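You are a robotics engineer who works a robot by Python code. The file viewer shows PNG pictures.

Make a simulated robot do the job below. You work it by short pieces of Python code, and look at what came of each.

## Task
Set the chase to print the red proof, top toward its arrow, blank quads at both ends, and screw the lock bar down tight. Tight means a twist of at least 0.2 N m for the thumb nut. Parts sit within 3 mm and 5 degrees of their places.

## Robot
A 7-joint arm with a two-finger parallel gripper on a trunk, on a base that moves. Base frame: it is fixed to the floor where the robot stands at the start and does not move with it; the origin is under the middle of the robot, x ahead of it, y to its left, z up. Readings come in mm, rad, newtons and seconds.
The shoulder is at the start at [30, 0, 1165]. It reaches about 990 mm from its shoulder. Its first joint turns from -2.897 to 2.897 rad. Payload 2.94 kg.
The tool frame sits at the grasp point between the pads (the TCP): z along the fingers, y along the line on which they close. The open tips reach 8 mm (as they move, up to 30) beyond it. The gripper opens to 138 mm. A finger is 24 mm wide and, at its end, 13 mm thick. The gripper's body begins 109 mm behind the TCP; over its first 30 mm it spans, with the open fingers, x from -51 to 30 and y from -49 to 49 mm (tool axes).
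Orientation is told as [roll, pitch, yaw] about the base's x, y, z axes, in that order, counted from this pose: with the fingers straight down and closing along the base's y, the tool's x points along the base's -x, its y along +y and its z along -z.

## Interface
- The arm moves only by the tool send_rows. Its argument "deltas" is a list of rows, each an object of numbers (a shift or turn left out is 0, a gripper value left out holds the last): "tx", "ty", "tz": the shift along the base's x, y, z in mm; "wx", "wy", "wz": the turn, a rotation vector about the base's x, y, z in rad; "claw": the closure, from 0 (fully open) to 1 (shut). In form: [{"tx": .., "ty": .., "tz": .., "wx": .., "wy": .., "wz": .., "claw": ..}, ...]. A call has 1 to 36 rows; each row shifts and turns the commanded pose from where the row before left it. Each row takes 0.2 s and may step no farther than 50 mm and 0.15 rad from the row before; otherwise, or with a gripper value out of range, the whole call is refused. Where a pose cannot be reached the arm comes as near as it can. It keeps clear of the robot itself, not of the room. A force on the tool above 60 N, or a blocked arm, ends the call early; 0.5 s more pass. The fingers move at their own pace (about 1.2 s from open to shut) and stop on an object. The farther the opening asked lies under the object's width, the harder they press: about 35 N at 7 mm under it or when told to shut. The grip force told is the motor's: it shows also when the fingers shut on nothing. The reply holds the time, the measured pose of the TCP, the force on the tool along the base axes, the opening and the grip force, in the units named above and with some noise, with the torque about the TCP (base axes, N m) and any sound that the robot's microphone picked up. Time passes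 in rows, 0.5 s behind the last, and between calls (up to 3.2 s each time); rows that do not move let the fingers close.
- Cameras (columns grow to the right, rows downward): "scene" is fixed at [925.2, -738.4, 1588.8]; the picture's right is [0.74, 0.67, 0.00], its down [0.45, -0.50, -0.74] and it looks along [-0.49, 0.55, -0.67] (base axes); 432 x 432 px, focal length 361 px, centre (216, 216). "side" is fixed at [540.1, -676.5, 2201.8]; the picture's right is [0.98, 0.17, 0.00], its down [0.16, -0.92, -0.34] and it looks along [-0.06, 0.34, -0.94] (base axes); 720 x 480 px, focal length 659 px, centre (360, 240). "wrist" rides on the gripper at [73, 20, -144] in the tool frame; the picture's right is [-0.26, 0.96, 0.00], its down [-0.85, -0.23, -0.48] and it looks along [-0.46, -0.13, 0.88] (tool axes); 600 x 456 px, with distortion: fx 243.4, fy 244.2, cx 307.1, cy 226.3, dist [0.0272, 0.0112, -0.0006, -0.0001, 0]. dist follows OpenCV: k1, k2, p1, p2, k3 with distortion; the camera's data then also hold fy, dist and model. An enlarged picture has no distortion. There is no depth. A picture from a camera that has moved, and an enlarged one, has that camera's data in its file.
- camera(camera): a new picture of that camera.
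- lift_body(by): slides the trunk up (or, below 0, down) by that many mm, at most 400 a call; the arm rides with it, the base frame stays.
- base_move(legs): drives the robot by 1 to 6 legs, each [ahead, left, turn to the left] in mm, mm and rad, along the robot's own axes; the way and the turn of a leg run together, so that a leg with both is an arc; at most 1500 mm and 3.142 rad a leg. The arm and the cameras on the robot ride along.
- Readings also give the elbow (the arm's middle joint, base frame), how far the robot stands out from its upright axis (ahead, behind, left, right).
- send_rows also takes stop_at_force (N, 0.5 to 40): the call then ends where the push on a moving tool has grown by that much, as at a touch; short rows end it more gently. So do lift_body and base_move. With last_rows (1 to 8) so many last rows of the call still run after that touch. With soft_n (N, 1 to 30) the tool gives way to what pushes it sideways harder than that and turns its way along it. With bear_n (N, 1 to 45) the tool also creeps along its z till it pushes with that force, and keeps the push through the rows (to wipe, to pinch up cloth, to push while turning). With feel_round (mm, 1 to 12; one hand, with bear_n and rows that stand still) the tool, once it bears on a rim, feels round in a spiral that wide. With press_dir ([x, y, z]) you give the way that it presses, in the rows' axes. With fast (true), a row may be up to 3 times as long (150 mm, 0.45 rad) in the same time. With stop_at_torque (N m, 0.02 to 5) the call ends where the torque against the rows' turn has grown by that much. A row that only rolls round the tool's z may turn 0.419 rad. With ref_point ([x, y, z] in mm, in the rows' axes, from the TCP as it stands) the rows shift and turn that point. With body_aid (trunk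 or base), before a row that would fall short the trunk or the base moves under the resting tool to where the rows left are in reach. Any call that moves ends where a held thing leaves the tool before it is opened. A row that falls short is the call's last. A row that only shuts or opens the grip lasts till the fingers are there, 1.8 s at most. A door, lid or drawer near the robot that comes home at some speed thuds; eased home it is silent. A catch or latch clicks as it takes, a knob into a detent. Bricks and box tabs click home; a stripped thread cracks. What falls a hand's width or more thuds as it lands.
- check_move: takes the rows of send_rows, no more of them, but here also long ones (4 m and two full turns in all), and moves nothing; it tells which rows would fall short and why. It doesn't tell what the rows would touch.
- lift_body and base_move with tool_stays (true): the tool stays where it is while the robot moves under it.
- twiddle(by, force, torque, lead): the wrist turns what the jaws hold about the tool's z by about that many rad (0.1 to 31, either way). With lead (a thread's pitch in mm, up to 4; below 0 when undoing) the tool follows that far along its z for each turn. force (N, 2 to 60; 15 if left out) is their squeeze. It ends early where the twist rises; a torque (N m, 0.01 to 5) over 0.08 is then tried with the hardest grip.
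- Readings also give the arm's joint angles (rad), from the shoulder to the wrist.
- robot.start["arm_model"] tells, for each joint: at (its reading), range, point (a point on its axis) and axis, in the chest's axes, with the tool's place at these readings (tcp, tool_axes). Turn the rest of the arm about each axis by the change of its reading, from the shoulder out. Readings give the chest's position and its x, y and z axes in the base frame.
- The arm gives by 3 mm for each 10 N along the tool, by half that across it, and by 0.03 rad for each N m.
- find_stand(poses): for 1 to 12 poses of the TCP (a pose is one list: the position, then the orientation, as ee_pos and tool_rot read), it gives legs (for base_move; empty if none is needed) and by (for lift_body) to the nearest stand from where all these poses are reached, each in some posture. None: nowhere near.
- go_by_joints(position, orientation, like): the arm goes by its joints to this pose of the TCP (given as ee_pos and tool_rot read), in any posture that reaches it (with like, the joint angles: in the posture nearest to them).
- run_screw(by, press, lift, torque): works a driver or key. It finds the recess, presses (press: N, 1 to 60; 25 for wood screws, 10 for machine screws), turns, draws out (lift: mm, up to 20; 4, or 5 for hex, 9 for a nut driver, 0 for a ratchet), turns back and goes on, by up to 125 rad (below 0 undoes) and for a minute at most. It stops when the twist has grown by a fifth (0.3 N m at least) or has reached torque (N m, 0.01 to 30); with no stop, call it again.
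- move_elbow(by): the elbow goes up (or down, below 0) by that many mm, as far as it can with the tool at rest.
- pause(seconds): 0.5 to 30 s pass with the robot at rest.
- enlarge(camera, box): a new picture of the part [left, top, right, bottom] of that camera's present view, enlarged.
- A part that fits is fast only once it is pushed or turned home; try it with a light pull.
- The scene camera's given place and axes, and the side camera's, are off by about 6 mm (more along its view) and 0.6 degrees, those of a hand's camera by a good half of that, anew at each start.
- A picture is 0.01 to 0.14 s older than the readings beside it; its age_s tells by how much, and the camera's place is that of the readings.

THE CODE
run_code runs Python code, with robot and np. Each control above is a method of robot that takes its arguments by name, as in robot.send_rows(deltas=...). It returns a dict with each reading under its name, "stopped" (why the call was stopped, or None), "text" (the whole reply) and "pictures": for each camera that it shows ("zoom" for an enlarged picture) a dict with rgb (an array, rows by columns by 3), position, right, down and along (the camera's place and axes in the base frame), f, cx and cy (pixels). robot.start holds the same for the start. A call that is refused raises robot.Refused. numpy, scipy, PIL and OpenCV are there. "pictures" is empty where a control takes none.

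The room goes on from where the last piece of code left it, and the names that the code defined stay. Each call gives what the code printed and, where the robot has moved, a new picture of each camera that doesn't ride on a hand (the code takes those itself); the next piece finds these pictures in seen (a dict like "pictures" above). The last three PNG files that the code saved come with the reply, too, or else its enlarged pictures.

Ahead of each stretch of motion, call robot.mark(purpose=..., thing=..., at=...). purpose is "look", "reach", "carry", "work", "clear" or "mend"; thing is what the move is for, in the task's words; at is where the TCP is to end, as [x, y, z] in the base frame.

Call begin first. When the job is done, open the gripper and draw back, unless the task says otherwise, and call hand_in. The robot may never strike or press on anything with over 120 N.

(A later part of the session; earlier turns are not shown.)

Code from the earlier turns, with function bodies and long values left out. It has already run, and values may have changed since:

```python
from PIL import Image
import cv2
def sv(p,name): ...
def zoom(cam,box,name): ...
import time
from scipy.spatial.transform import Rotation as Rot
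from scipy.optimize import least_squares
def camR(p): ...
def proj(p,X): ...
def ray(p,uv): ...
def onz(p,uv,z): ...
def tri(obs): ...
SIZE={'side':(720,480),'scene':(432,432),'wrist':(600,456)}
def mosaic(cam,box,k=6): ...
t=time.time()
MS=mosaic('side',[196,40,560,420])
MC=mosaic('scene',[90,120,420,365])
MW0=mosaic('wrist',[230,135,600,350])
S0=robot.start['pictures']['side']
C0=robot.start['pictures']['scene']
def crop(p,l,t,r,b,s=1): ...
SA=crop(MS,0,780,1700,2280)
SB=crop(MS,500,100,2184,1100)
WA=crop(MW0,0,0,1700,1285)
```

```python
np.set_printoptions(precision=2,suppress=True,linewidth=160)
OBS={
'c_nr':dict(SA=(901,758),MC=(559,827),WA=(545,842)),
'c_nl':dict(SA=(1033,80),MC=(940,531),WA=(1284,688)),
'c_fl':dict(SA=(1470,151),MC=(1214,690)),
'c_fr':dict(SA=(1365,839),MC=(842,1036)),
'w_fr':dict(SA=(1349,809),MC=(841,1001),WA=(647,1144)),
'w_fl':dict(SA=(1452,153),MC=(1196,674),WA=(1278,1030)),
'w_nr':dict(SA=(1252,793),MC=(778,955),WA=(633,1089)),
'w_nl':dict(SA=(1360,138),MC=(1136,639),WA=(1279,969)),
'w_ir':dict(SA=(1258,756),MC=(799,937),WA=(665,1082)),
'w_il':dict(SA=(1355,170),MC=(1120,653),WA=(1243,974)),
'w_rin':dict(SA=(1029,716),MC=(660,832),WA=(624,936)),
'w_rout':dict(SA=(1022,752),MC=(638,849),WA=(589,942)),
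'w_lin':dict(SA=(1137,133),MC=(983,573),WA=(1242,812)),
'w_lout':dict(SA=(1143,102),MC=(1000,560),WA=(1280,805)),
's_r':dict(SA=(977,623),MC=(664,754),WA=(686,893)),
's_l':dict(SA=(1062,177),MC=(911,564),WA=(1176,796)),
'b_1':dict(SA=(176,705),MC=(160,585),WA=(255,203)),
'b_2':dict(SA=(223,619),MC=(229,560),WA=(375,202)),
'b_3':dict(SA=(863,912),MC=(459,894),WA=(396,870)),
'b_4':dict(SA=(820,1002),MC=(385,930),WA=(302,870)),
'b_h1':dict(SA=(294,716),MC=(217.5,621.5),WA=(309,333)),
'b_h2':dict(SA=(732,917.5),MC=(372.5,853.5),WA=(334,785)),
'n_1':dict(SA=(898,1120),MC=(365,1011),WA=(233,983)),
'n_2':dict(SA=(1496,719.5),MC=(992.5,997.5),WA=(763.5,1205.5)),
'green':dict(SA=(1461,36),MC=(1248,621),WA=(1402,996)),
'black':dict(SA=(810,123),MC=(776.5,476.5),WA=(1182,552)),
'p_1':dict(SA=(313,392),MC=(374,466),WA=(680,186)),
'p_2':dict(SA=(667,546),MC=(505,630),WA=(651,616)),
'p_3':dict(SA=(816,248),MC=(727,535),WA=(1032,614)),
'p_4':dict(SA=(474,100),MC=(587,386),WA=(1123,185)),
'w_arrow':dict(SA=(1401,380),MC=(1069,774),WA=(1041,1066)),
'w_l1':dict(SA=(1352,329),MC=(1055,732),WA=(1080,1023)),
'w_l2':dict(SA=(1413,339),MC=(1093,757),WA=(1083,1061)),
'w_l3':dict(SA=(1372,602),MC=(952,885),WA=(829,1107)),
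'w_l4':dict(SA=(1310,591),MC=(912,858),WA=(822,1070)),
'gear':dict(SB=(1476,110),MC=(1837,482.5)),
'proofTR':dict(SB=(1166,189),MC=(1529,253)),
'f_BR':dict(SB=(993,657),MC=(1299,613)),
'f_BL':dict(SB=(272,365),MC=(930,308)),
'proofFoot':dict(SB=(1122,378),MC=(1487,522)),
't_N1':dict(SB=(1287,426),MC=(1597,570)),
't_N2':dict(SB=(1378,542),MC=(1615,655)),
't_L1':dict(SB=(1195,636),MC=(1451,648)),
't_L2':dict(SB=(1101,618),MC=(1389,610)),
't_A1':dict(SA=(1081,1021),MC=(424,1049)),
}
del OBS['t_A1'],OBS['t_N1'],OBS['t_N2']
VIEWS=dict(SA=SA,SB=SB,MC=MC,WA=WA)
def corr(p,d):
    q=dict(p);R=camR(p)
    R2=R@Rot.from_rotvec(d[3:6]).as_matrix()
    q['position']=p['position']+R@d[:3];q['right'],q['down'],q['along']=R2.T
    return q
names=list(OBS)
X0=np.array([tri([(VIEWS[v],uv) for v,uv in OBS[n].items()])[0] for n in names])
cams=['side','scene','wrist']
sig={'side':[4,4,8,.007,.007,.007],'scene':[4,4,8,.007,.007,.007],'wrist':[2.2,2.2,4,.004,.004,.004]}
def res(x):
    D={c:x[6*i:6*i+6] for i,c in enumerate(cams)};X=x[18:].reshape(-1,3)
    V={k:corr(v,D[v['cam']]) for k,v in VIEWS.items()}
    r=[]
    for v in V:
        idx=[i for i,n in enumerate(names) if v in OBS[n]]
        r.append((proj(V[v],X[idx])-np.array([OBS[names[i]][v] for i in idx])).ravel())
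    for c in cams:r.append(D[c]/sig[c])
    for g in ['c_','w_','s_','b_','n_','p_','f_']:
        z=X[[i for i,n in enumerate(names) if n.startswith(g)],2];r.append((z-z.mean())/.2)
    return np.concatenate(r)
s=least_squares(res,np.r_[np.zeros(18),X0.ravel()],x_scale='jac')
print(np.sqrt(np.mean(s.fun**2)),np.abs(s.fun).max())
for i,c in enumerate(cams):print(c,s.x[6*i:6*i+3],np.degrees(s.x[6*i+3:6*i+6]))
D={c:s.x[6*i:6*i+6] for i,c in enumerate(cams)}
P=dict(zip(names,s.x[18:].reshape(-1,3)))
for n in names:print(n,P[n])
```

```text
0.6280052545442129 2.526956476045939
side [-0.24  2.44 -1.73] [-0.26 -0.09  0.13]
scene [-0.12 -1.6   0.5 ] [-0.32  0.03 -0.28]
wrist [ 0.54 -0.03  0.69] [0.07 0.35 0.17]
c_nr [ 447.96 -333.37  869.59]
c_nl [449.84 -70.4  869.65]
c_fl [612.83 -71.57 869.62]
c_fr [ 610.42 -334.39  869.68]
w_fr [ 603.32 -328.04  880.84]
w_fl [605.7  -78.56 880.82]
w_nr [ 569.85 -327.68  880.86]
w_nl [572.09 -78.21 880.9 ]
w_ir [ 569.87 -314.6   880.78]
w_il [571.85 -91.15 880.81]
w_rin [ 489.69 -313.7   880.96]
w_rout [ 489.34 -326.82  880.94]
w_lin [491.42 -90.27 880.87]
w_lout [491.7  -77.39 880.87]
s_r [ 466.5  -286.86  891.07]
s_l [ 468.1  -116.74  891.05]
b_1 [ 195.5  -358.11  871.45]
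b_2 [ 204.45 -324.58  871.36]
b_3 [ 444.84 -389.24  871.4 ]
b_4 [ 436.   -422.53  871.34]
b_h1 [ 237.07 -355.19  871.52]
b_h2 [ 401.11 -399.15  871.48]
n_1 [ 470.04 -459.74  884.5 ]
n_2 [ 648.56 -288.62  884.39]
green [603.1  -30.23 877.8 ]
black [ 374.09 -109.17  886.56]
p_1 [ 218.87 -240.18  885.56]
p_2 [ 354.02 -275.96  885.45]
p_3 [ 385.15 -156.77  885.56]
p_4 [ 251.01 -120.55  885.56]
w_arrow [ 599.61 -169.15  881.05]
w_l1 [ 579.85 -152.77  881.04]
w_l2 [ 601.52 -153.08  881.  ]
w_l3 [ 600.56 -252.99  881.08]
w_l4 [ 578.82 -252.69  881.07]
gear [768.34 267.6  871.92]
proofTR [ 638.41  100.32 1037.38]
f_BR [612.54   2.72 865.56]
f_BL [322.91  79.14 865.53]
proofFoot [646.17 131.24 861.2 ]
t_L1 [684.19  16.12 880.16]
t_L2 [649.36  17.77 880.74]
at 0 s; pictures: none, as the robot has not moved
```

```python
from PIL import ImageDraw
MSc=corr(MS,D['side']);MCc=corr(MC,D['scene']);MW0c=corr(MW0,D['wrist'])
def ortho(p,x0,x1,y0,y1,z,s=4,grid=10,lab=True):
    # up = +x, right = -y
    xs=np.arange(x1,x0,-1/s);ys=np.arange(y1,y0,-1/s)
    X=np.stack(np.broadcast_arrays(xs[:,None],ys[None,:],np.array(float(z))),-1)
    uv=proj(p,X).astype(np.float32)
    img=cv2.remap(p['rgb'],uv[...,0],uv[...,1],cv2.INTER_CUBIC)
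    if grid:
        im=Image.fromarray(img);d=ImageDraw.Draw(im,'RGBA')
        for x in np.arange(np.ceil(x0/grid)*grid,x1,grid):
            r=(x1-x)*s;d.line([(0,r),(img.shape[1],r)],fill=(0,0,255,50));d.text((1,r),'%d'%x,fill=(0,0,255,255))
        for y in np.arange(np.ceil(y0/grid)*grid,y1,grid):
            c=(y1-y)*s;d.line([(c,0),(c,img.shape[0])],fill=(0,0,255,50));d.text((c+1,0),'%d'%y,fill=(0,0,255,255))
        img=np.array(im)
    return img
def svi(img,n):Image.fromarray(img).save(n)
svi(ortho(MSc,150,830,-560,330,881,s=2,grid=50),'z1.png')
SAc=corr(SA,D['side']);SBc=corr(SB,D['side']);WAc=corr(WA,D['wrist'])
def T(**k):
    V=dict(SA=SAc,SB=SBc,MC=MCc,WA=WAc)
    X,e=tri([(V[v],uv) for v,uv in k.items()]);return X,np.round(e,2)
print('H top',T(SA=(1254,1087),MC=(633,1133),WA=(405,1163)))
print('H top',T(SA=(1353,1122),MC=(686,1201),WA=(410,1219)))
print('H top',T(SA=(1305,1250),MC=(580,1270),WA=(298,1227)))
print('H bot',T(SA=(1304,1266),MC=(584,1299)))
print('H face',T(SA=(1342,1126),MC=(676,1188),WA=(402,1222)))
print('dia top',T(SA=(1124,912),MC=(629,976),WA=(490,1050)),T(SA=(1106,947),MC=(595,990),WA=(451,1050)),T(SA=(549,653),MC=(389,652),WA=(493,559)),T(SA=(529,690),MC=(358,664),WA=(444,559)))
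print('dia bot',T(SA=(1105,964),MC=(599,1022)))
print('quad1',T(SB=(82,687),MC=(687,380)),T(SB=(203,724),MC=(744,425)),T(SB=(183,765),MC=(714,436)),T(SB=(62,727),MC=(661,391)),'bot',T(SB=(186,789),MC=(716,464)))
print('quad2',T(SB=(1201,274),MC=(1575,478)),T(SB=(1187,315),MC=(1549,492)),T(SB=(1181,341),MC=(1542,520)))
print('rule',T(SB=(768,601),MC=(1152,506)),T(SB=(750,636),MC=(1127,519)),T(SB=(749,660),MC=(1125,551)),T(SB=(220,420),MC=(872,304)))
```

```text
H top (array([ 585.56, -427.21,  881.79]), array([0.86, 0.16, 1.  ]))
H top (array([ 619.78, -434.2 ,  881.67]), array([0.37, 0.49, 0.34]))
H top (array([ 610.51, -479.84,  882.74]), array([1.43, 1.08, 0.69]))
H bot (array([ 611.39, -480.47,  861.81]), array([0.28, 0.28]))
H face (array([ 615.67, -436.07,  886.28]), array([0.68, 0.72, 0.23]))
dia top (array([ 533.08, -376.47,  881.5 ]), array([0.18, 0.13, 0.07])) (array([ 528.52, -390.47,  882.33]), array([0.83, 0.35, 0.48])) (array([ 321.6 , -320.13,  881.93]), array([0.23, 0.28, 0.1 ])) (array([ 317.42, -334.91,  882.32]), array([0.3 , 0.12, 0.34]))
dia bot (array([ 529.33, -390.95,  861.76]), array([0.14, 0.14]))
quad1 (array([281.2 , -75.36, 880.56]), array([0.78, 0.78])) (array([327.93, -81.59, 878.71]), array([0.67, 0.67])) (array([ 324.07, -100.09,  880.42]), array([0.93, 0.93])) (array([277.52, -92.16, 880.66]), array([0.33, 0.33])) bot (array([ 324.44, -100.4 ,  861.56]), array([0.06, 0.06]))
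quad2 (array([669.46, 171.09, 878.85]), array([0.06, 0.06])) (array([665.62, 150.93, 880.18]), array([0.61, 0.61])) (array([666.55, 150.69, 862.  ]), array([0.35, 0.35]))
rule (array([526.06,   0.98, 885.17]), array([0.01, 0.01])) (array([521.55, -13.58, 883.38]), array([0.09, 0.09])) (array([522.48, -12.49, 861.81]), array([0.1, 0.1])) (array([310.23,  43.17, 881.25]), array([0.2, 0.2]))
at 0 s; pictures: z1.png
```

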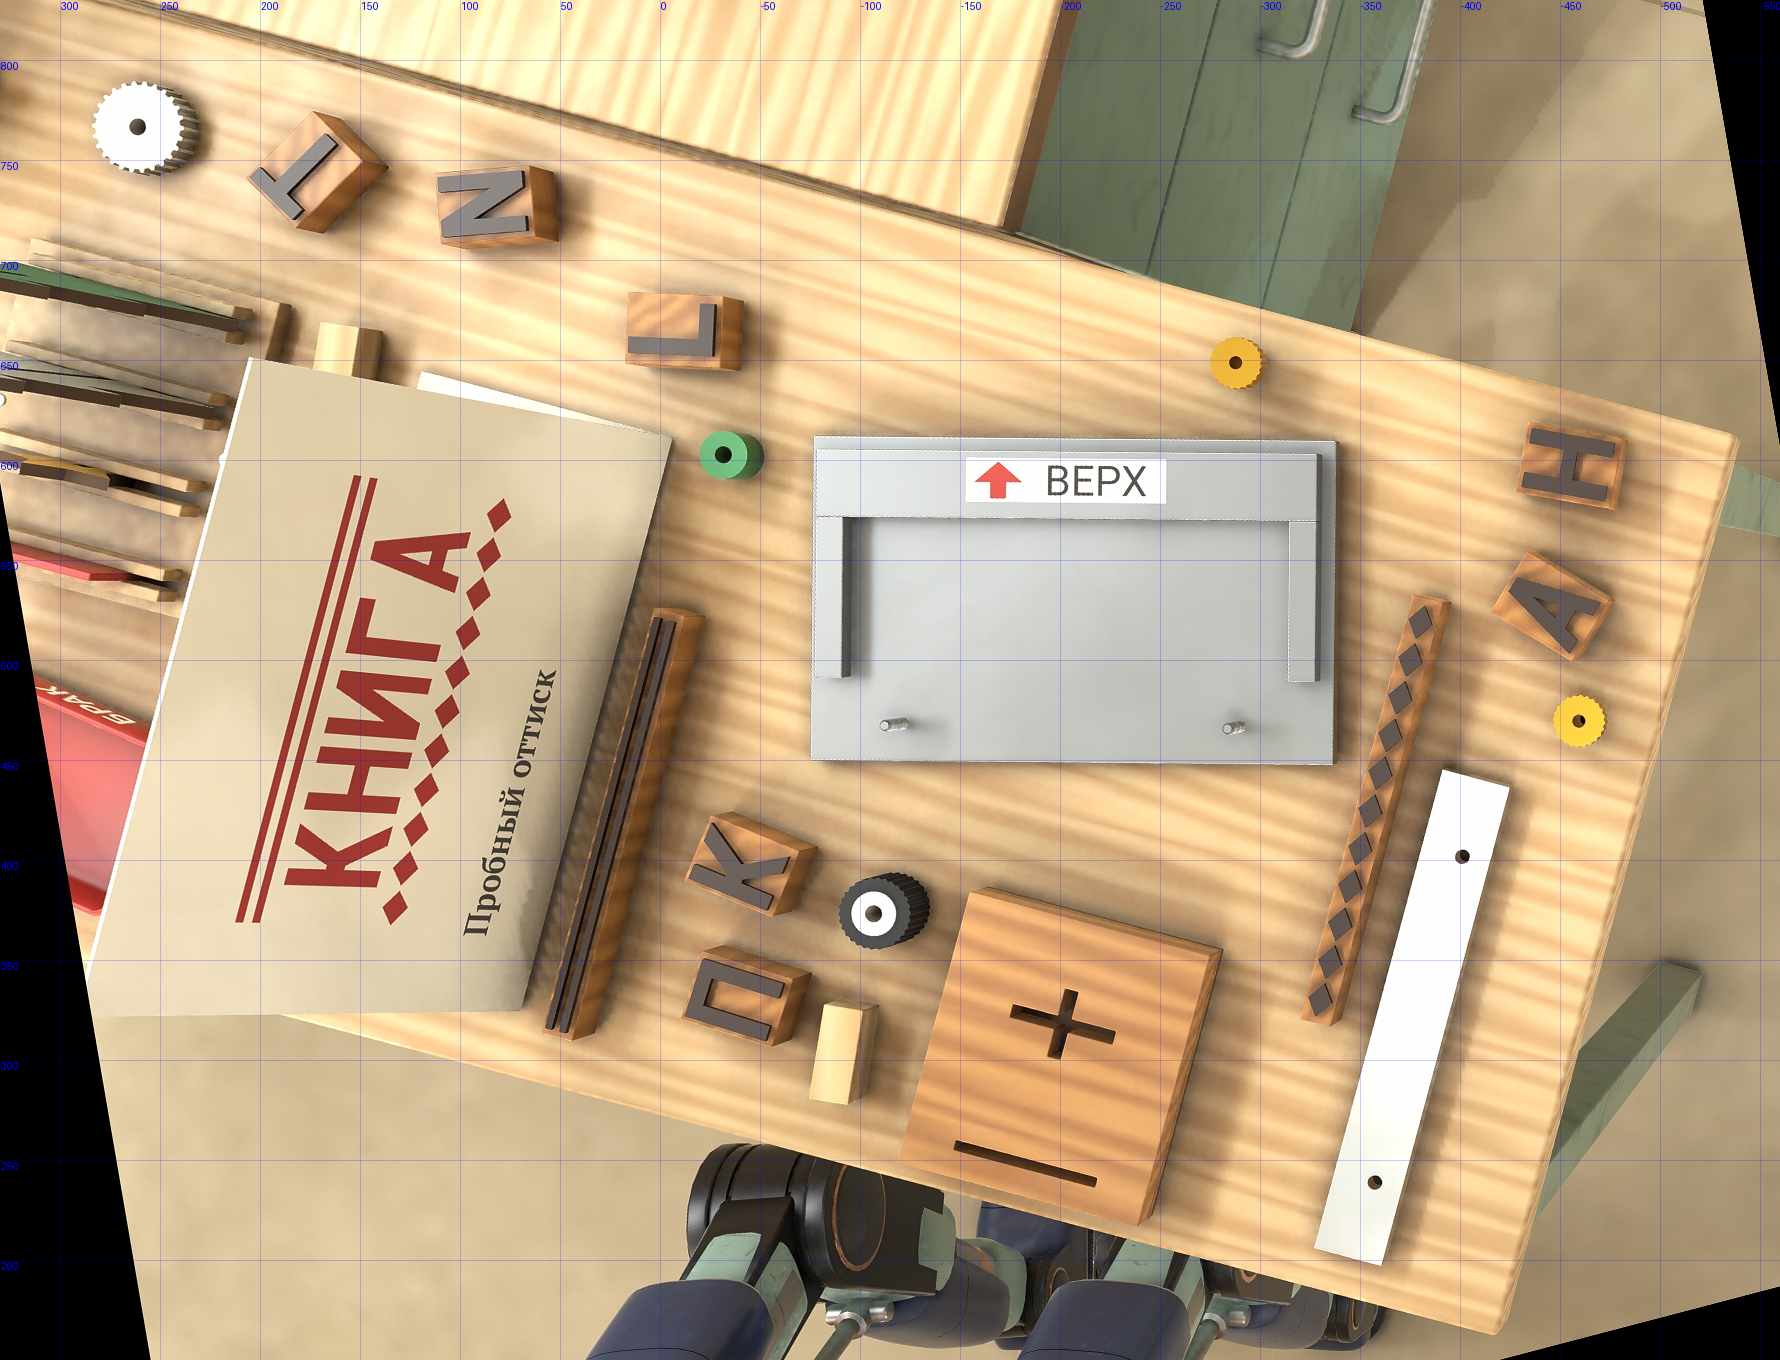

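```python
G1=mosaic('scene',[55,10,165,150]);sv(G1,'z1.png')
G2=mosaic('side',[95,110,215,260]);sv(G2,'z2.png')
G3=mosaic('wrist',[0,120,600,456],k=3);sv(G3,'z3.png')
print('green tree top',tri([(corr(S0,D['side']),(501,28)),(MCc,(1775,158))]))
print('white tree top',tri([(corr(S0,D['side']),(485,12)),(MCc,(1715,72))]))
print('rack corner',T(SB=(1230,232),MC=(1610,478)))
print('green tree foot',T(SB=(1210,185),MC=(1612,428)))
```

```text
green tree top (array([ 681.75,  267.13, 1027.74]), [1.90017156446595, 1.900171564465828])
white tree top (array([ 639.72,  279.88, 1053.46]), [0.0312686528881591, 0.03126865288830715])
rack corner (array([679.14, 198.6 , 867.4 ]), array([0.68, 0.68]))
green tree foot (array([668.46, 204.33, 890.72]), array([1.31, 1.31]))
at 0 s; pictures: z1.png, z2.png, z3.png
```

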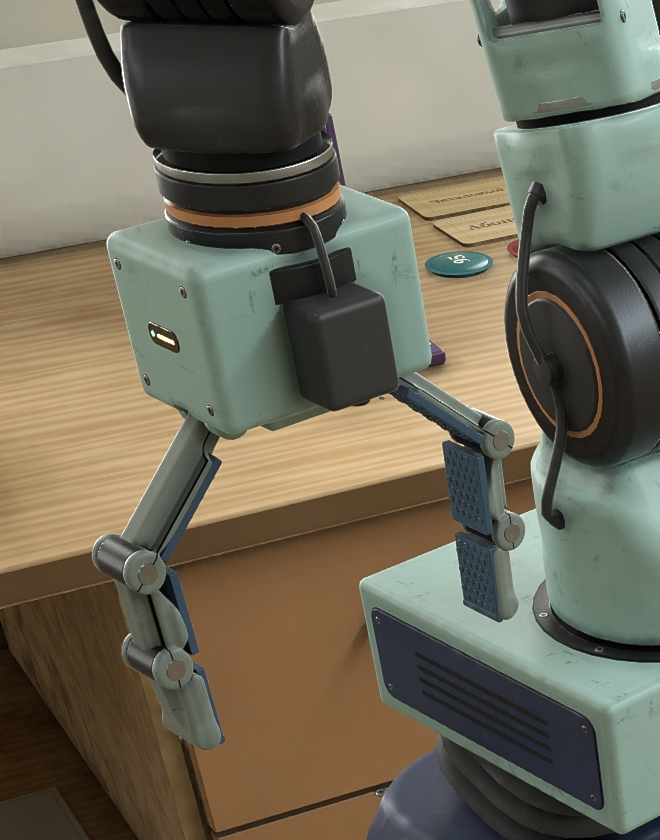

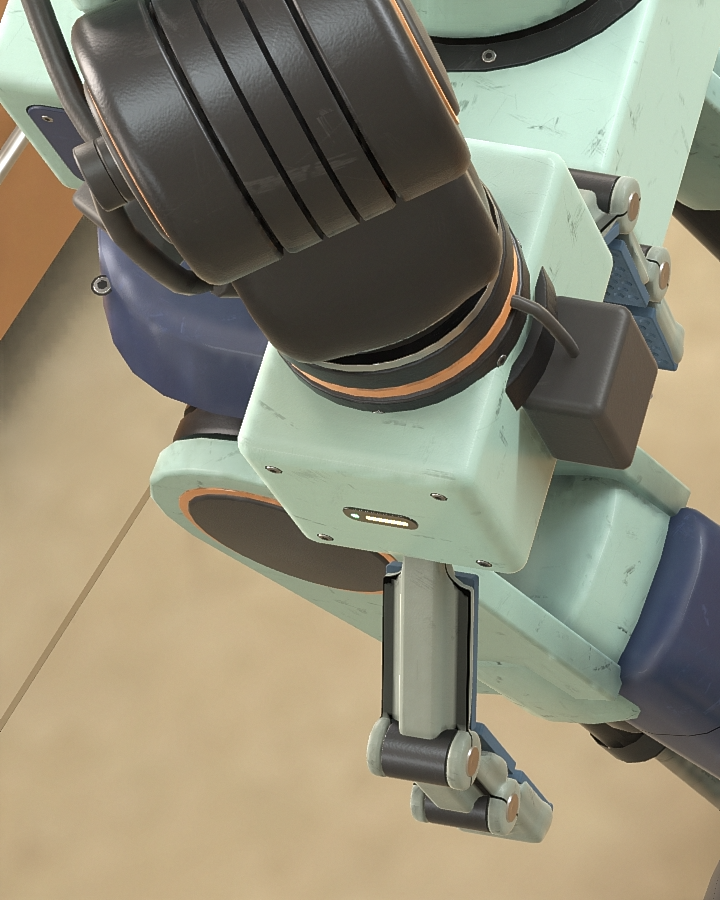

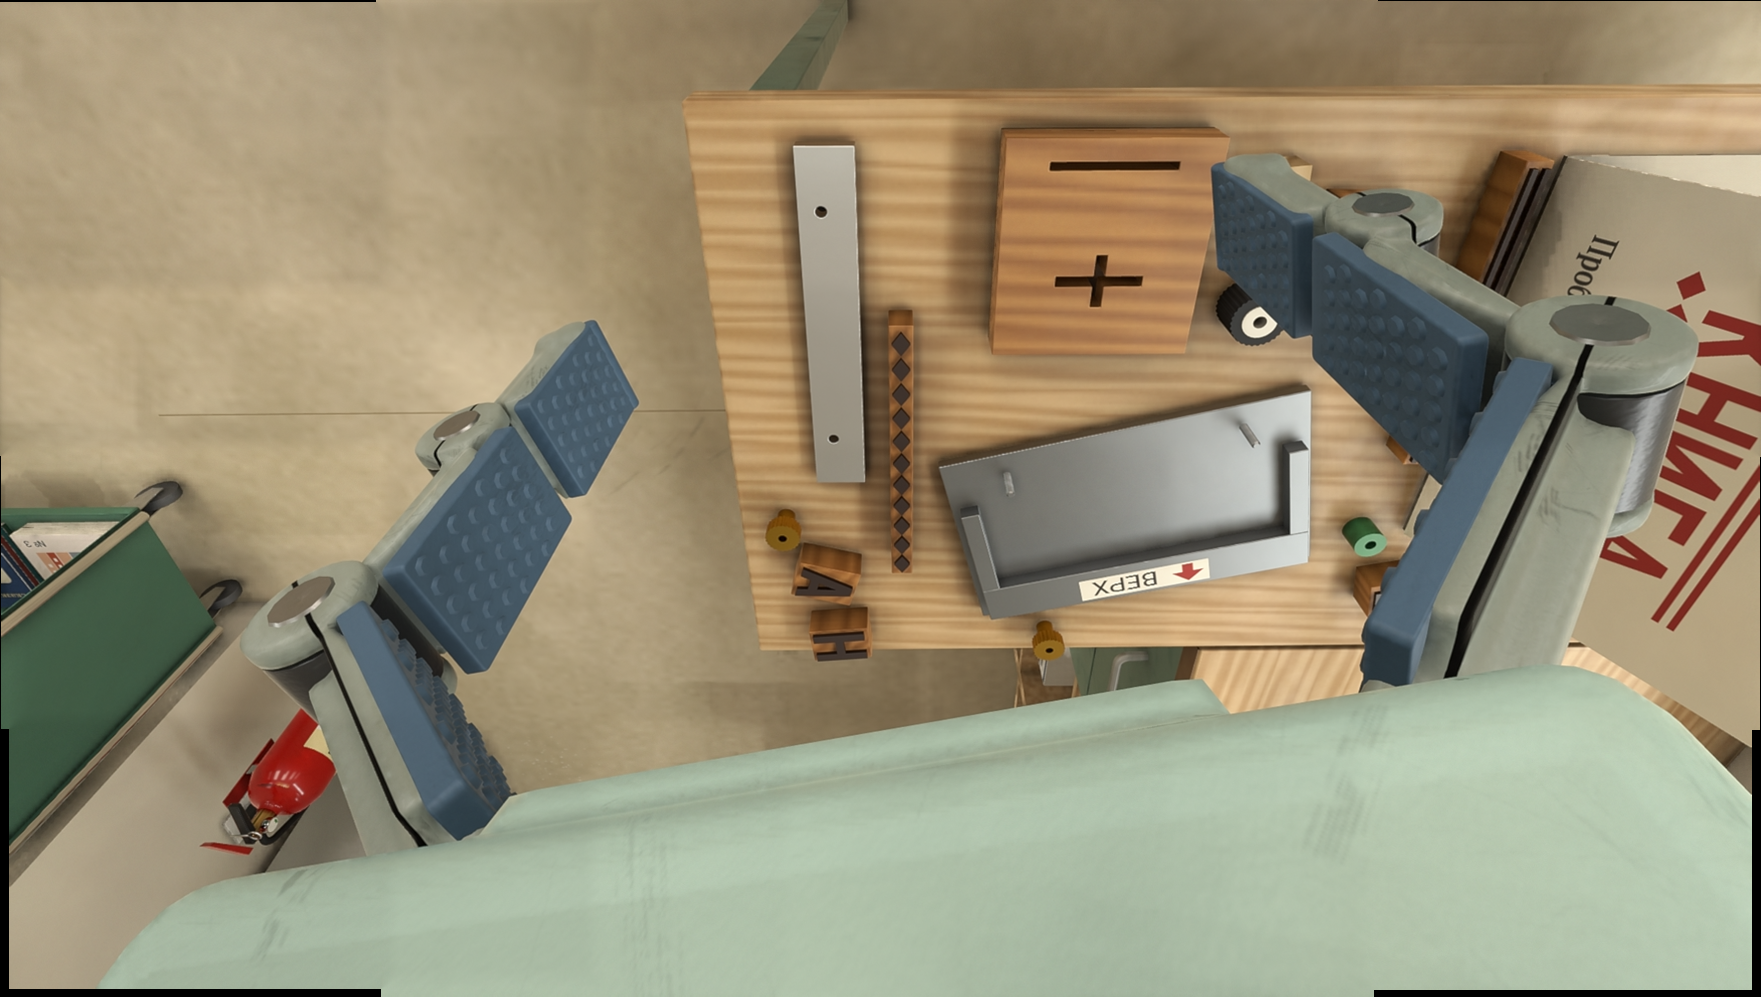

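```python
from scipy.ndimage import map_coordinates, gaussian_filter
def Rz(a):
    a=np.radians(a);c,s=np.cos(a),np.sin(a);return np.array([[c,-s,0],[s,c,0],[0,0,1]])
def boxsegs(c,R,L,W,z0,z1,eye=None,which='all'):
    # c: origin (3), R: axes; box x +-L/2, y +-W/2, z z0..z1 ; visible edges only
    lo=np.array([-L/2,-W/2,z0]);hi=np.array([L/2,W/2,z1]);out=[]
    e=None if eye is None else (eye-c)@R
    for ax in range(3):
        a,b=[i for i in range(3) if i!=ax]
        for sa in (0,1):
            for sb in (0,1):
                p=lo.copy();p[a]=(lo,hi)[sa][a];p[b]=(lo,hi)[sb][b];q=p.copy();q[ax]=hi[ax]
                top=(ax!=2 and sb==1)
                if which=='top' and not top: continue
                if which=='nobot' and ax!=2 and not top: continue
                vis=True
                if e is not None:
                    vis=((e[a]-p[a])*(2*sa-1)>0) or ((e[b]-p[b])*(2*sb-1)>0)
                out.append((c+R@p,c+R@q,vis))
    return out
def samples(segs,ns):
    A=[];Tn=[]
    for sg,n in zip(segs,ns):
        if n==0: continue
        p,q=sg[0],sg[1]
        t=np.linspace(.08,.92,n)[:,None];A.append(p+(q-p)*t);Tn.append(np.tile((q-p)/np.linalg.norm(q-p),(n,1)))
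    return np.concatenate(A),np.concatenate(Tn)
_sm={}
def smooth(p):
    k=id(p['rgb'])
    if k not in _sm or _sm[k][0] is not p['rgb']:
        if len(_sm)>12:_sm.pop(next(iter(_sm)))
        _sm[k]=(p['rgb'],cv2.GaussianBlur(p['rgb'].astype(np.float32),(0,0),0.8))
    return _sm[k][1]
def findedge(p,A,Tn,rng,thr=4):
    uv=proj(p,A);t=proj(p,A+Tn*.1)-uv;t/=np.linalg.norm(t,axis=1,keepdims=True);n=np.stack([-t[:,1],t[:,0]],1)
    o=np.arange(-rng-1,rng+1.01,.5);img=smooth(p)
    prof=0
    for k in (-2,-1,0,1,2):
        g=(uv[:,None]+n[:,None]*o[None,:,None]+k*t[:,None]).astype(np.float32)
        prof=prof+cv2.remap(img,g[...,0],g[...,1],cv2.INTER_LINEAR,borderMode=cv2.BORDER_REPLICATE)/5
    gr=np.linalg.norm(prof[:,2:]-prof[:,:-2],axis=2);oo=o[1:-1]
    sc=np.sqrt(gr)*np.exp(-.5*(oo/(rng*.9))**2)
    ismax=np.zeros_like(gr,bool);ismax[:,1:-1]=(gr[:,1:-1]>=gr[:,2:])&(gr[:,1:-1]>=gr[:,:-2])
    i=np.argmax(sc*ismax,1).clip(1,len(oo)-2);r=np.arange(len(i))
    a,b,c=gr[r,i-1],gr[r,i],gr[r,i+1];off=oo[i]+.5*(.5*(a-c)/np.minimum(a-2*b+c,-1e-6)).clip(-1,1)
    H,W=img.shape[:2]
    ok=(b>thr)&ismax[r,i]&(uv[:,0]>rng+3)&(uv[:,0]<W-rng-3)&(uv[:,1]>rng+3)&(uv[:,1]<H-rng-3)&(((A-p['position'])@p['along'])>20)
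    if 'mask' in p:
        ok&=p['mask'][uv[:,1].astype(int).clip(0,H-1),uv[:,0].astype(int).clip(0,W-1)]
    return uv+n*off[:,None],n,ok
def fitmodel(fn,x0,sg,rngs=(6,4,3,2),step=1.5,thr=4,verbose=False):
    # fn(x)-> list of (view, segs)
    x=np.array(x0,float);x0=x.copy();sg=np.array(sg,float)
    for rng in rngs:
        m=fn(x);NS=[[ (int(np.clip(np.linalg.norm(s[1]-s[0])/step,3,60)) if (len(s)<3 or s[2]) else 0) for s in segs] for v,segs in m]
        E=[findedge(v,*samples(segs,ns),rng,thr) for (v,segs),ns in zip(m,NS)]
        def r(x):
            o=[(((proj(v,samples(segs,ns)[0])-e)*n).sum(1))[ok] for (v,segs),ns,(e,n,ok) in zip(fn(x),NS,E)]
            o=np.concatenate(o);c=max(rng/4,.6)
            return np.r_[np.sign(o)*c*np.sqrt(np.log1p((o/c)**2)),(x-x0)/sg]
        s=least_squares(r,x,x_scale=sg);x=s.x
    o=s.fun[:-len(x)]
    return x,(len(o),round(float(np.sqrt(np.mean(o**2))),2))
def overlay(v,segs,pad=30,s=2,box=None,col=(0,255,255)):
    pts=np.concatenate([proj(v,np.array([g[0],g[1]])) for g in segs]);H,W=v['rgb'].shape[:2]
    if box is None:
        l,t=(pts.min(0)-pad).astype(int).clip(0);r,b=(pts.max(0)+pad).astype(int);box=(l,t,min(r,W),min(b,H))
    q=crop(v,*box,s);img=q['rgb'].copy()
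    for g in segs:
        if len(g)>2 and not g[2]:continue
        if min((g[0]-v['position'])@v['along'],(g[1]-v['position'])@v['along'])<10: continue
        a,b=(proj(q,np.array([g[0],g[1]]))*16).round().astype(int)
        cv2.line(img,tuple(map(int,a)),tuple(map(int,b)),col,1,cv2.LINE_AA,4)
    return img
def sheet(imgs,W=1800):
    x=y=h=0;pos=[]
    for im in imgs:
        if x+im.shape[1]>W and x>0:x=0;y+=h;h=0
        pos.append((x,y));x+=im.shape[1];h=max(h,im.shape[0])
    W2=max(p[0]+im.shape[1] for p,im in zip(pos,imgs))
    o=np.zeros((y+h,W2,3),np.uint8)
    for (x,y),im in zip(pos,imgs):o[y:y+im.shape[0],x:x+im.shape[1]]=im
    return o
ZT=861.7
PART=dict(rule=[418.4,22.7,-14.8,219,15.7,20.2],N=[727.8,87.4,94.3,47,35.8,20.2],L=[665.6,-7,-92,47,35.8,20.2],K=[397.3,-41,-112,47,35.8,20.2],
q1=[304,-87.5,-8,47,19,18],q2=[644.6,165,-10,47,19,18],H=[597.6,-455,81,47,35.8,20.2],A=[527.6,-445.3,59,47,35.8,20.2],dia=[425.2,-355.5,-14.8,219,15.7,20.2],bar=[320.2,-373.6,-15,249,34.6,9.7])
ims=[]
for n,x0 in PART.items():
    vs=[MSc,MCc]+([MW0c] if n in('H','A','dia','bar') else [])
    fn=lambda x:[(v,boxsegs(np.array([x[0],x[1],ZT]),Rz(x[2]),x[3],x[4],0,x[5],v['position'])) for v in vs]
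    x,q=fitmodel(fn,x0,[3,3,3,1,1,1]);PART[n]=x;print(n,x,q)
    if x[3]<100: ims+=[overlay(v,sg,pad=15) for v,sg in fn(x)]
svi(sheet(ims),'z1.png')
```

```text
rule [418.18  22.37 -14.86 219.49  15.23  20.5 ] (473, 0.46)
N [727.79  86.59  94.53  47.67  35.71  21.14] (400, 0.48)
L [665.23  -7.59 -92.47  48.11  35.73  20.32] (405, 0.46)
K [ 397.5   -41.78 -112.15   47.57   35.69   21.54] (406, 0.42)
q1 [302.94 -87.72  -9.21  47.78  19.64  19.15] (321, 0.34)
q2 [644.3  165.35  -9.01  48.09  19.44  17.55] (257, 0.42)
H [ 597.68 -454.74   79.74   47.41   36.31   20.22] (549, 0.53)
A [ 527.12 -444.88   58.98   47.81   35.8    20.43] (599, 0.5)
dia [ 425.14 -355.96  -14.88  219.53   15.81   20.77] (671, 0.45)
bar [ 319.92 -373.7   -15.02  249.51   35.11   10.09] (773, 0.38)
at 0 s; pictures: z1.png
```

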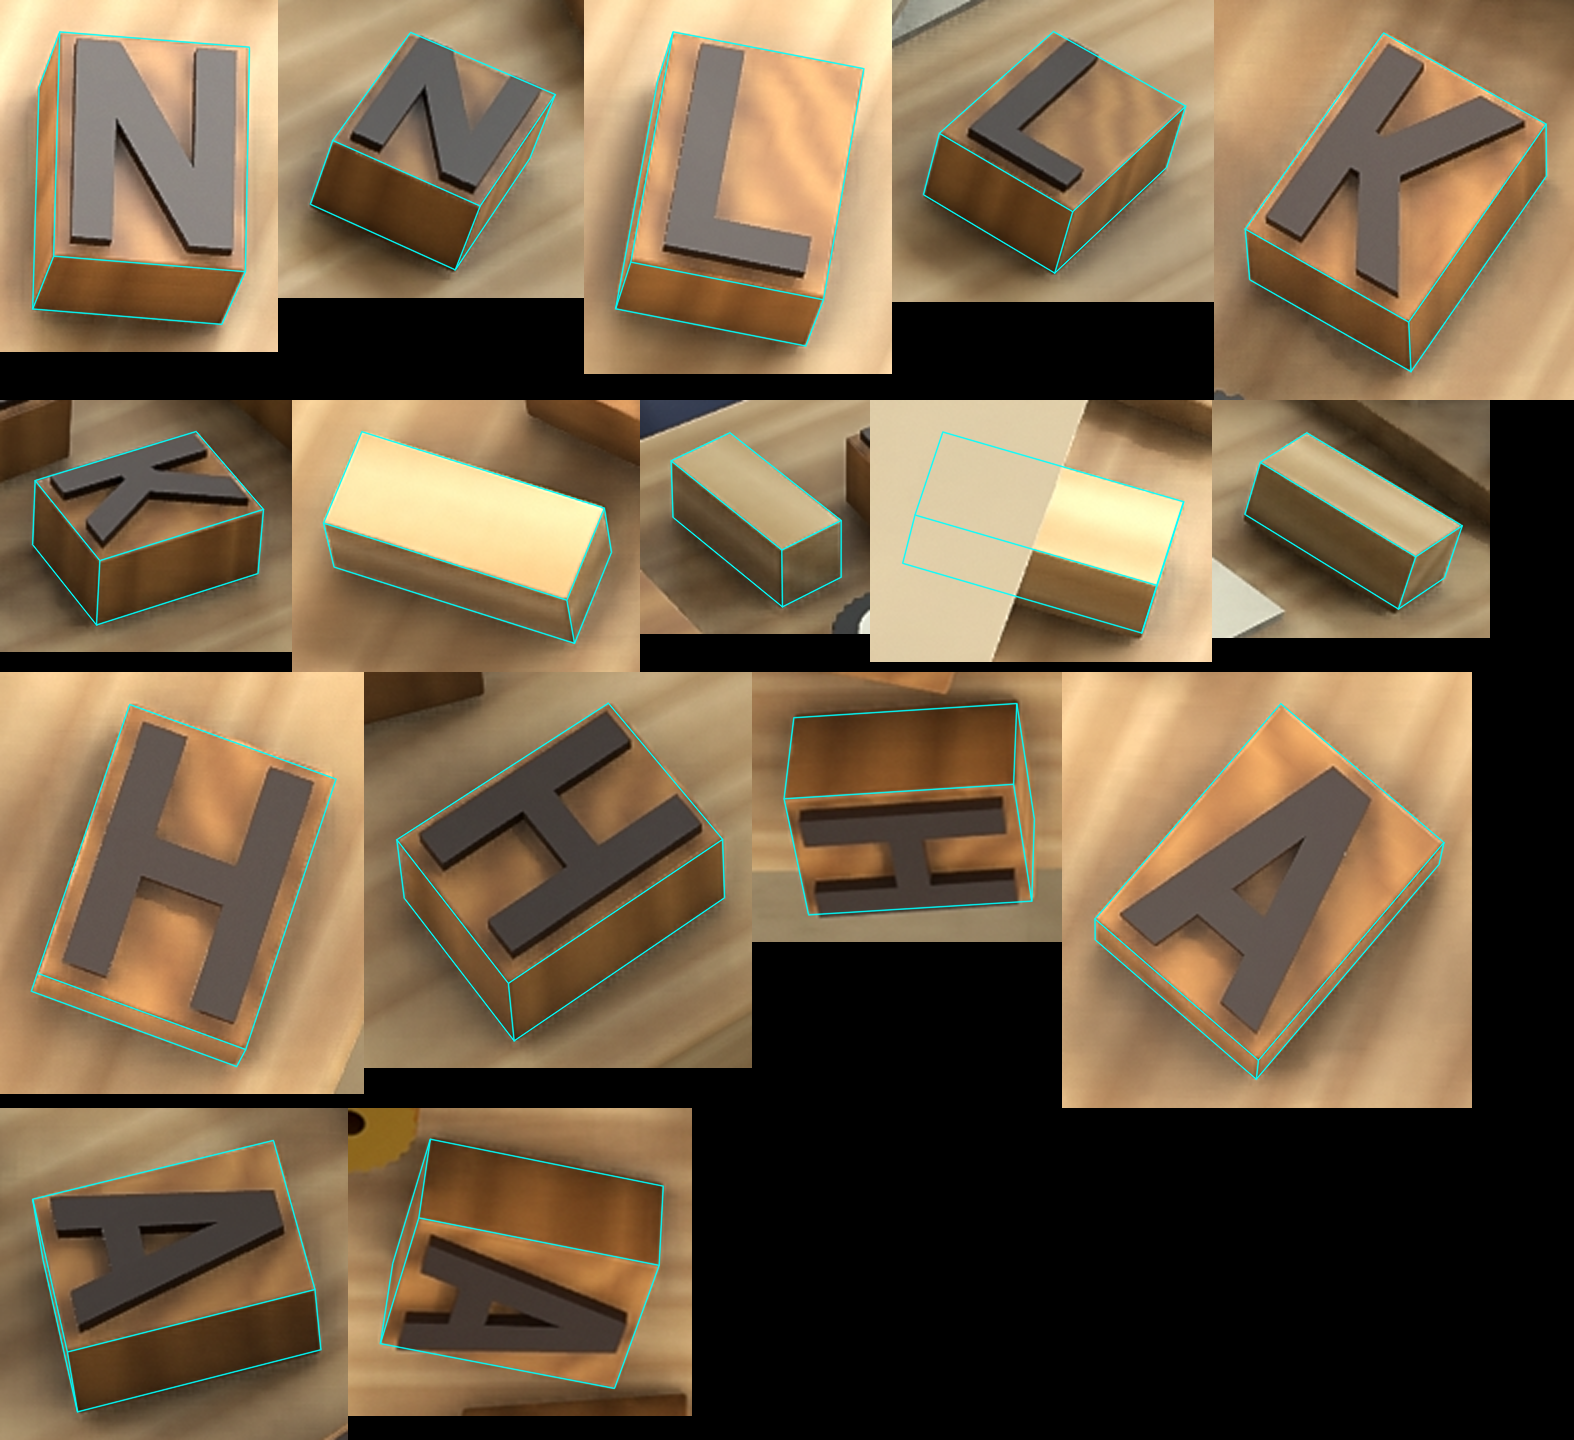

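```python
rad=np.radians
poses=dict(rule=[418,22,900,0,0,rad(-15)],N=[728,87,895,0,0,rad(-85.5)],Nup=[728,87,960,0,0,rad(-85.5)],H=[598,-455,895,0,0,rad(-10)],Hup=[598,-455,960,0,0,rad(-10)],q2=[644,165,895,0,0,rad(-99)],q2up=[644,165,1080,0,0,rad(-99)],q1=[303,-88,895,0,0,rad(-99)],n2=[648,-289,905,0,0,0],bar=[320,-374,895,0,0,rad(-15)],L=[665,-8,895,0,0,0],ch=[520,-200,910,0,0,rad(89.5)])
r=robot.find_stand(poses=[[float(a) for a in p] for p in poses.values()]);print(r)
p0=np.array(robot.start['ee_pos'])
for n,p in poses.items():
    d=np.array(p[:3])-p0
    r=robot.check_move(deltas=[dict(tx=d[0],ty=d[1],tz=d[2],wz=p[5])]);print(n,r['text'])
```

```text
{'stopped': None, 'text': 'legs: [[300.0, 0.0, 0.0]]\nby: -300.0', 'legs': [[300.0, 0.0, 0.0]], 'by': -300.0, 'pictures': {}}
rule every row is in reach
N every row is in reach
Nup every row is in reach
H would fall short: row 1 (row 1: the arm is stretched; short by 17.0 mm and 0.0 rad; no clear posture reaches the last pose from here; it does with the base 100.0 mm ahead and 0.0 to the left; it does with the tool turned by [-0.209, -0.157, 0.0] rad about the base axes; with body_aid the robot looks for a place from which the rows are in reach)
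Hup would fall short: row 1 (row 1: the arm is stretched; short by 21.0 mm and 0.0 rad; no clear posture reaches the last pose from here; it does with the base 100.0 mm ahead and 0.0 to the left; it does with the tool turned by [-0.209, -0.157, 0.0] rad about the base axes; with body_aid the robot looks for a place from which the rows are in reach)
q2 every row is in reach
q2up every row is in reach
q1 every row is in reach
n2 every row is in reach
bar every row is in reach
L every row is in reach
ch every row is in reach
at 0 s; pictures: scene, side
```

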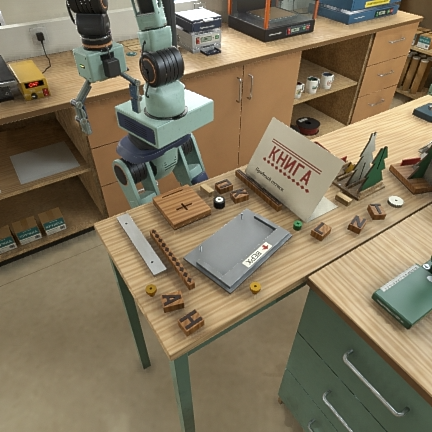

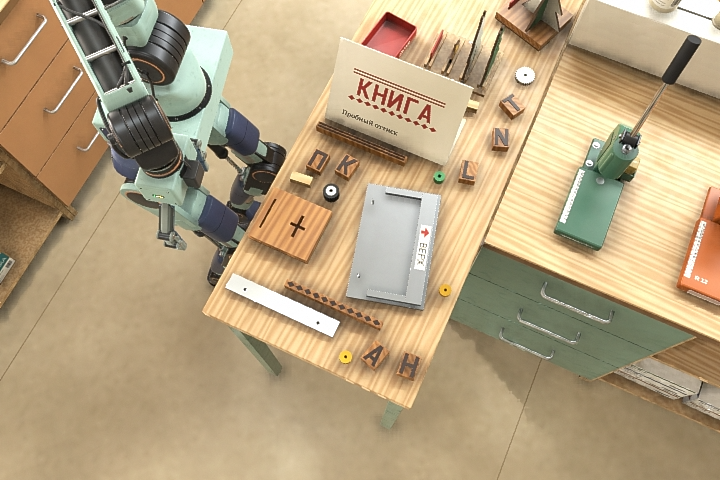

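```python
G1=mosaic('wrist',[240,0,600,190],k=3);sv(G1,'z1.png')
G2=mosaic('side',[100,20,340,330],k=3);sv(G2,'z2.png')
G3=mosaic('scene',[80,70,260,400],k=3);sv(G3,'z3.png')
```

```text
at 0 s; pictures: z1.png, z2.png, z3.png
```

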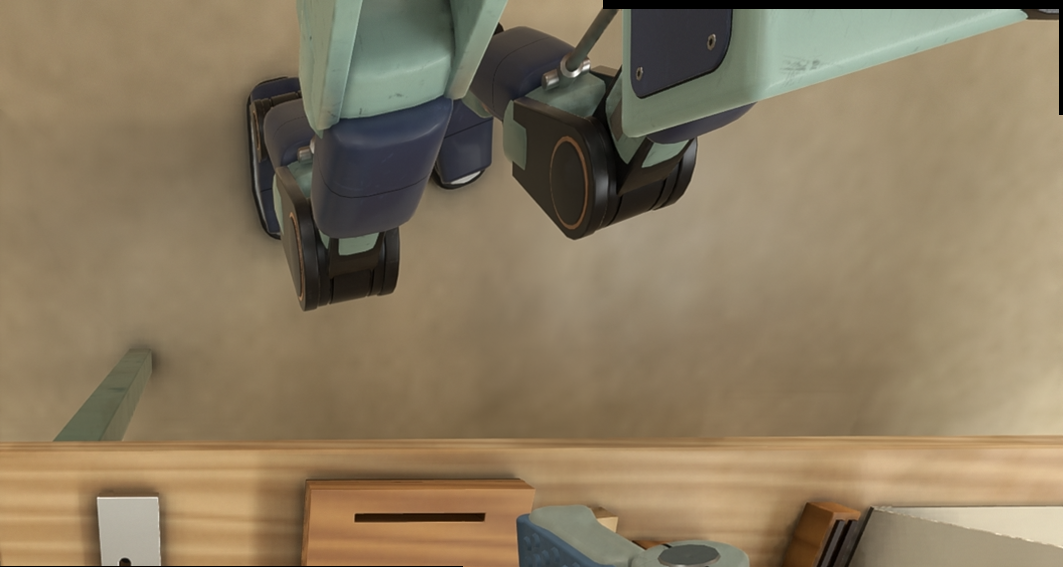

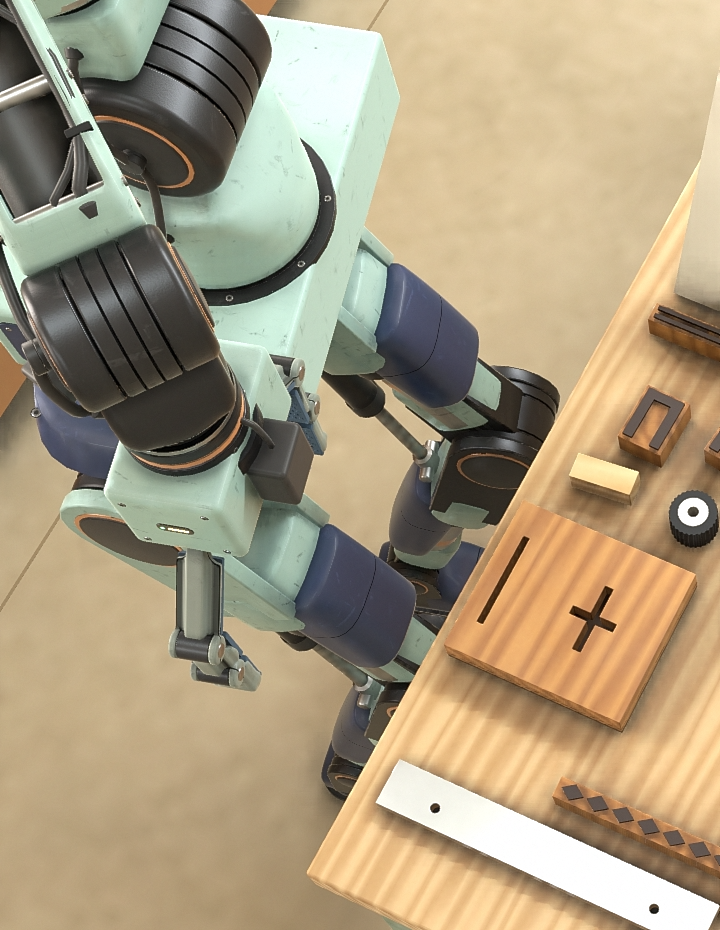

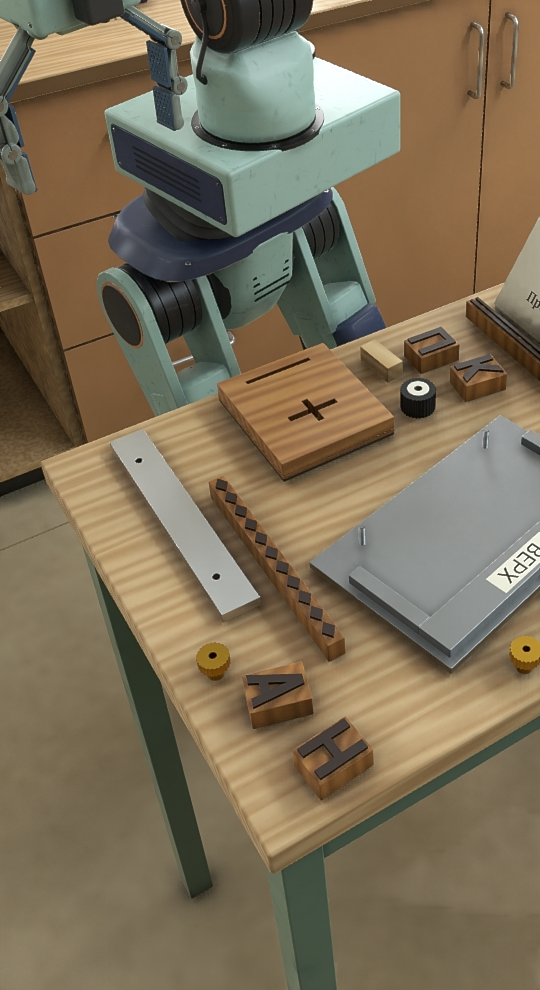

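```python
LOG=[]
def show(r):
    global last
    last=r;LOG.append({k:v for k,v in r.items() if k!='pictures'})
    print('t',r['time'],'pos',r['ee_pos'],'rot',np.degrees(r['tool_rot']),'F',r['wrist_force'],'M',r['moment'],'w',r['width'],'g',r['gripper_force'],'stop',r['stopped'])
    return r
robot.mark(purpose='reach',thing='double rule (step up to the table)',at=[231,-317,1148])
r=show(robot.base_move(legs=[[60,-25,0]]));print(r['text'])
```

```text
t 2.0 pos [232.4, -315.5, 1148.7] rot [0.   0.06 0.  ] F [-0.3, 0.9, 0.3] M [0.02, 0.02, 0.01] w 138.0 g 0.1 stop None
time: 2.0
ee_pos: [232.4, -315.5, 1148.7]
tool_rot: [0.0, 0.001, 0.0]
wrist_force: [-0.3, 0.9, 0.3]
moment: [0.02, 0.02, 0.01]
width: 138.0
gripper_force: 0.1
joint angles: [-0.063, -0.274, -1.012, 2.1, -0.25, 1.201, -0.84]
elbow: [12.6, -57.2, 1516.2]
trunk travel left (down, up): [-385.0, 69.0]
robot x, y, heading: [58.7, -26.6, 0.002]
stands out: [283.0, 283.0, 283.0, 385.0]
chest position: [61.0, -24.7, 1165.4]
chest axes: [[1.0, 0.0, -0.0002], [0.0, 1.0, 0.0001], [0.0002, -0.0001, 1.0]]
at 2 s; pictures: scene, side
```

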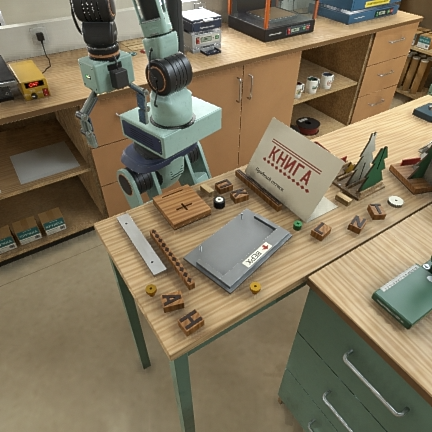

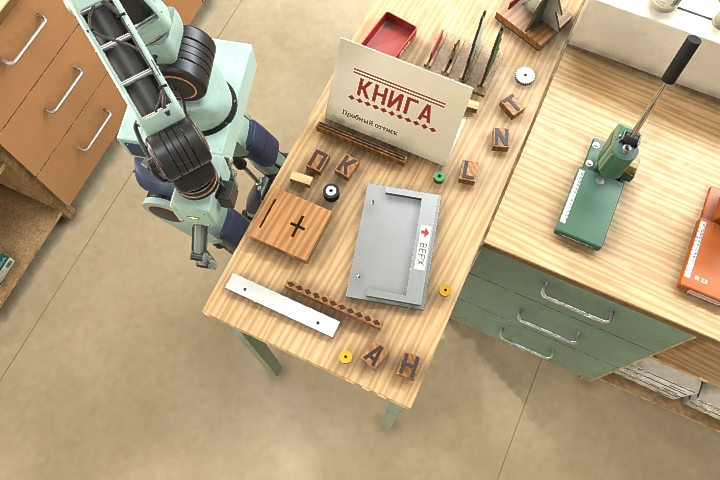

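```python
R0=np.diag([-1.,1,-1])
def Rtool(rpy): return Rot.from_euler('xyz',rpy).as_matrix()@R0
CMD=dict(p=np.array(last['ee_pos'],float),R=Rot.from_euler('xyz',[0,0,0]),c=0.0)
def claw(w): return float(np.clip(1-w/138,0,1))
def bez(P,t):
    P=[np.array(p,float) for p in P]
    while len(P)>1:P=[a*(1-t)+b*t for a,b in zip(P,P[1:])]
    return P[0]
def plan(pts,yaw=None,w=None,v=40,wv=.12,rwin=(0,1),cwin=(0,.6),R=None,nmin=1):
    """smooth path from the commanded pose through control points pts (last is the goal)"""
    from scipy.interpolate import BSpline
    P=np.array([CMD['p']]+[np.array(p,float) for p in pts]);k=min(len(P)-1,2 if len(P)>4 else 3)
    kn=np.r_[[0]*k,np.linspace(0,1,len(P)-k+1),[1]*k]
    C=BSpline(kn,P,k)(np.linspace(0,1,400));s=np.r_[0,np.cumsum(np.linalg.norm(np.diff(C,axis=0),axis=1))]+np.linspace(0,1e-6,400)
    R1=R if R is not None else (CMD['R'] if yaw is None else Rot.from_euler('z',yaw,degrees=True))
    rv=(R1*CMD['R'].inv()).as_rotvec()
    if yaw is not None and R is None:
        dy=rad(yaw)-CMD['R'].as_euler('xyz')[2]
        if abs(dy)>np.pi: rv=rv*(1-2*np.pi/np.linalg.norm(rv))
    c1=CMD['c'] if w is None else claw(w)
    def ease(t):
        t=np.clip(t,0,1);a=.25
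        return np.where(t<a,t*t/(2*a),np.where(t>1-a,1-a-(1-t)**2/(2*a),t-a/2))/(1-a)
    n=int(max(nmin,np.ceil(s[-1]/v/.75),np.ceil(np.linalg.norm(rv)/wv/.75/(rwin[1]-rwin[0]))))
    t=np.arange(n+1)/n;e=ease(t)*s[-1]
    Q=np.stack([np.interp(e,s,C[:,i]) for i in range(3)],1);er=ease((t-rwin[0])/(rwin[1]-rwin[0]));ec=np.clip((t-cwin[0])/(cwin[1]-cwin[0]),0,1)
    if abs(c1-CMD['c'])*138/max(1,n*(cwin[1]-cwin[0]))<4: ec=(t>cwin[0])*1.0
    rows=[]
    for i in range(n):
        d=Q[i+1]-Q[i];a=rv*(er[i+1]-er[i])
        rows.append(dict(tx=float(d[0]),ty=float(d[1]),tz=float(d[2]),wx=float(a[0]),wy=float(a[1]),wz=float(a[2]),claw=float(np.clip(CMD['c']+(c1-CMD['c'])*ec[i+1],0,1))))
    return rows
def send(rows,**k):
    for i in range(0,len(rows),36):
        part=rows[i:i+36]
        r=robot.send_rows(deltas=part,**k)
        for q in part:
            CMD['p']=CMD['p']+[q.get('tx',0),q.get('ty',0),q.get('tz',0)];CMD['R']=Rot.from_rotvec([q.get('wx',0),q.get('wy',0),q.get('wz',0)])*CMD['R'];CMD['c']=q.get('claw',CMD['c'])
        if r['stopped']:
            print('STOPPED; planned',CMD['p']);print(r['text'])
            CMD['p']=np.array(r['ee_pos'],float);break
    show(r);print('   cmd',CMD['p'],CMD['R'].as_euler('xyz',degrees=True),'err',np.array(r['ee_pos'])-CMD['p'],'q',r['joint angles'])
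    extra=[l for l in r['text'].split('\n') if l.split(':')[0] not in robot.start]
    if extra:print(extra)
    return r
def go(pts,yaw=None,w=None,opt={},**k):
    return send(plan(pts,yaw,w,**k),**opt)
MW1=mosaic('wrist',[220,60,600,330],k=4)
x=PART['rule']
tgt=[x[0],x[1],975]
rows=plan([[400,-40,1130],[x[0],x[1],1060],tgt],yaw=x[2],w=34,rwin=(0,.8))
print(len(rows),robot.check_move(deltas=rows)['text'])
robot.mark(purpose='reach',thing='double rule',at=[x[0],x[1],904])
r=send(rows)
for i in range(3):
    w=robot.camera(camera='wrist');print({k:v for k,v in w['pictures']['wrist'].items() if k in('position','right','along','age_s')},w['text'][:200])
MW2=mosaic('wrist',[0,0,600,456],k=3);sv(MW2,'z1.png')
G1=mosaic('scene',[200,90,310,210]);sv(G1,'z2.png')
```

```text
16 every row is in reach
t 5.5 pos [417.5, 22.7, 973.5] rot [ -0.34   0.06 -14.67] F [-0.7, 0.7, -0.3] M [-0.04, -0.02, 0.0] w 34.2 g 0.0 stop None
   cmd [418.18  22.37 975.  ] [  0.     0.   -14.86] err [-0.68  0.33 -1.5 ] q [-0.332, 0.188, -0.197, 2.34, 0.054, 0.62, 0.349]
["joints allow a turn about the tool's z of: [3.665, -3.491]"]
{'position': array([ 353.4,   60. , 1116.7]), 'right': array([ 0.5 ,  0.87, -0.01]), 'along': array([ 0.41, -0.24, -0.88]), 'age_s': 0.109} taken
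{'position': array([ 353.4,   60. , 1116.7]), 'right': array([ 0.5 ,  0.87, -0.01]), 'along': array([ 0.41, -0.24, -0.88]), 'age_s': 0.109} taken
{'position': array([ 353.4,   60. , 1116.7]), 'right': array([ 0.5 ,  0.87, -0.01]), 'along': array([ 0.41, -0.24, -0.88]), 'age_s': 0.109} taken
at 6 s; pictures: scene, side, z1.png, z2.png
```

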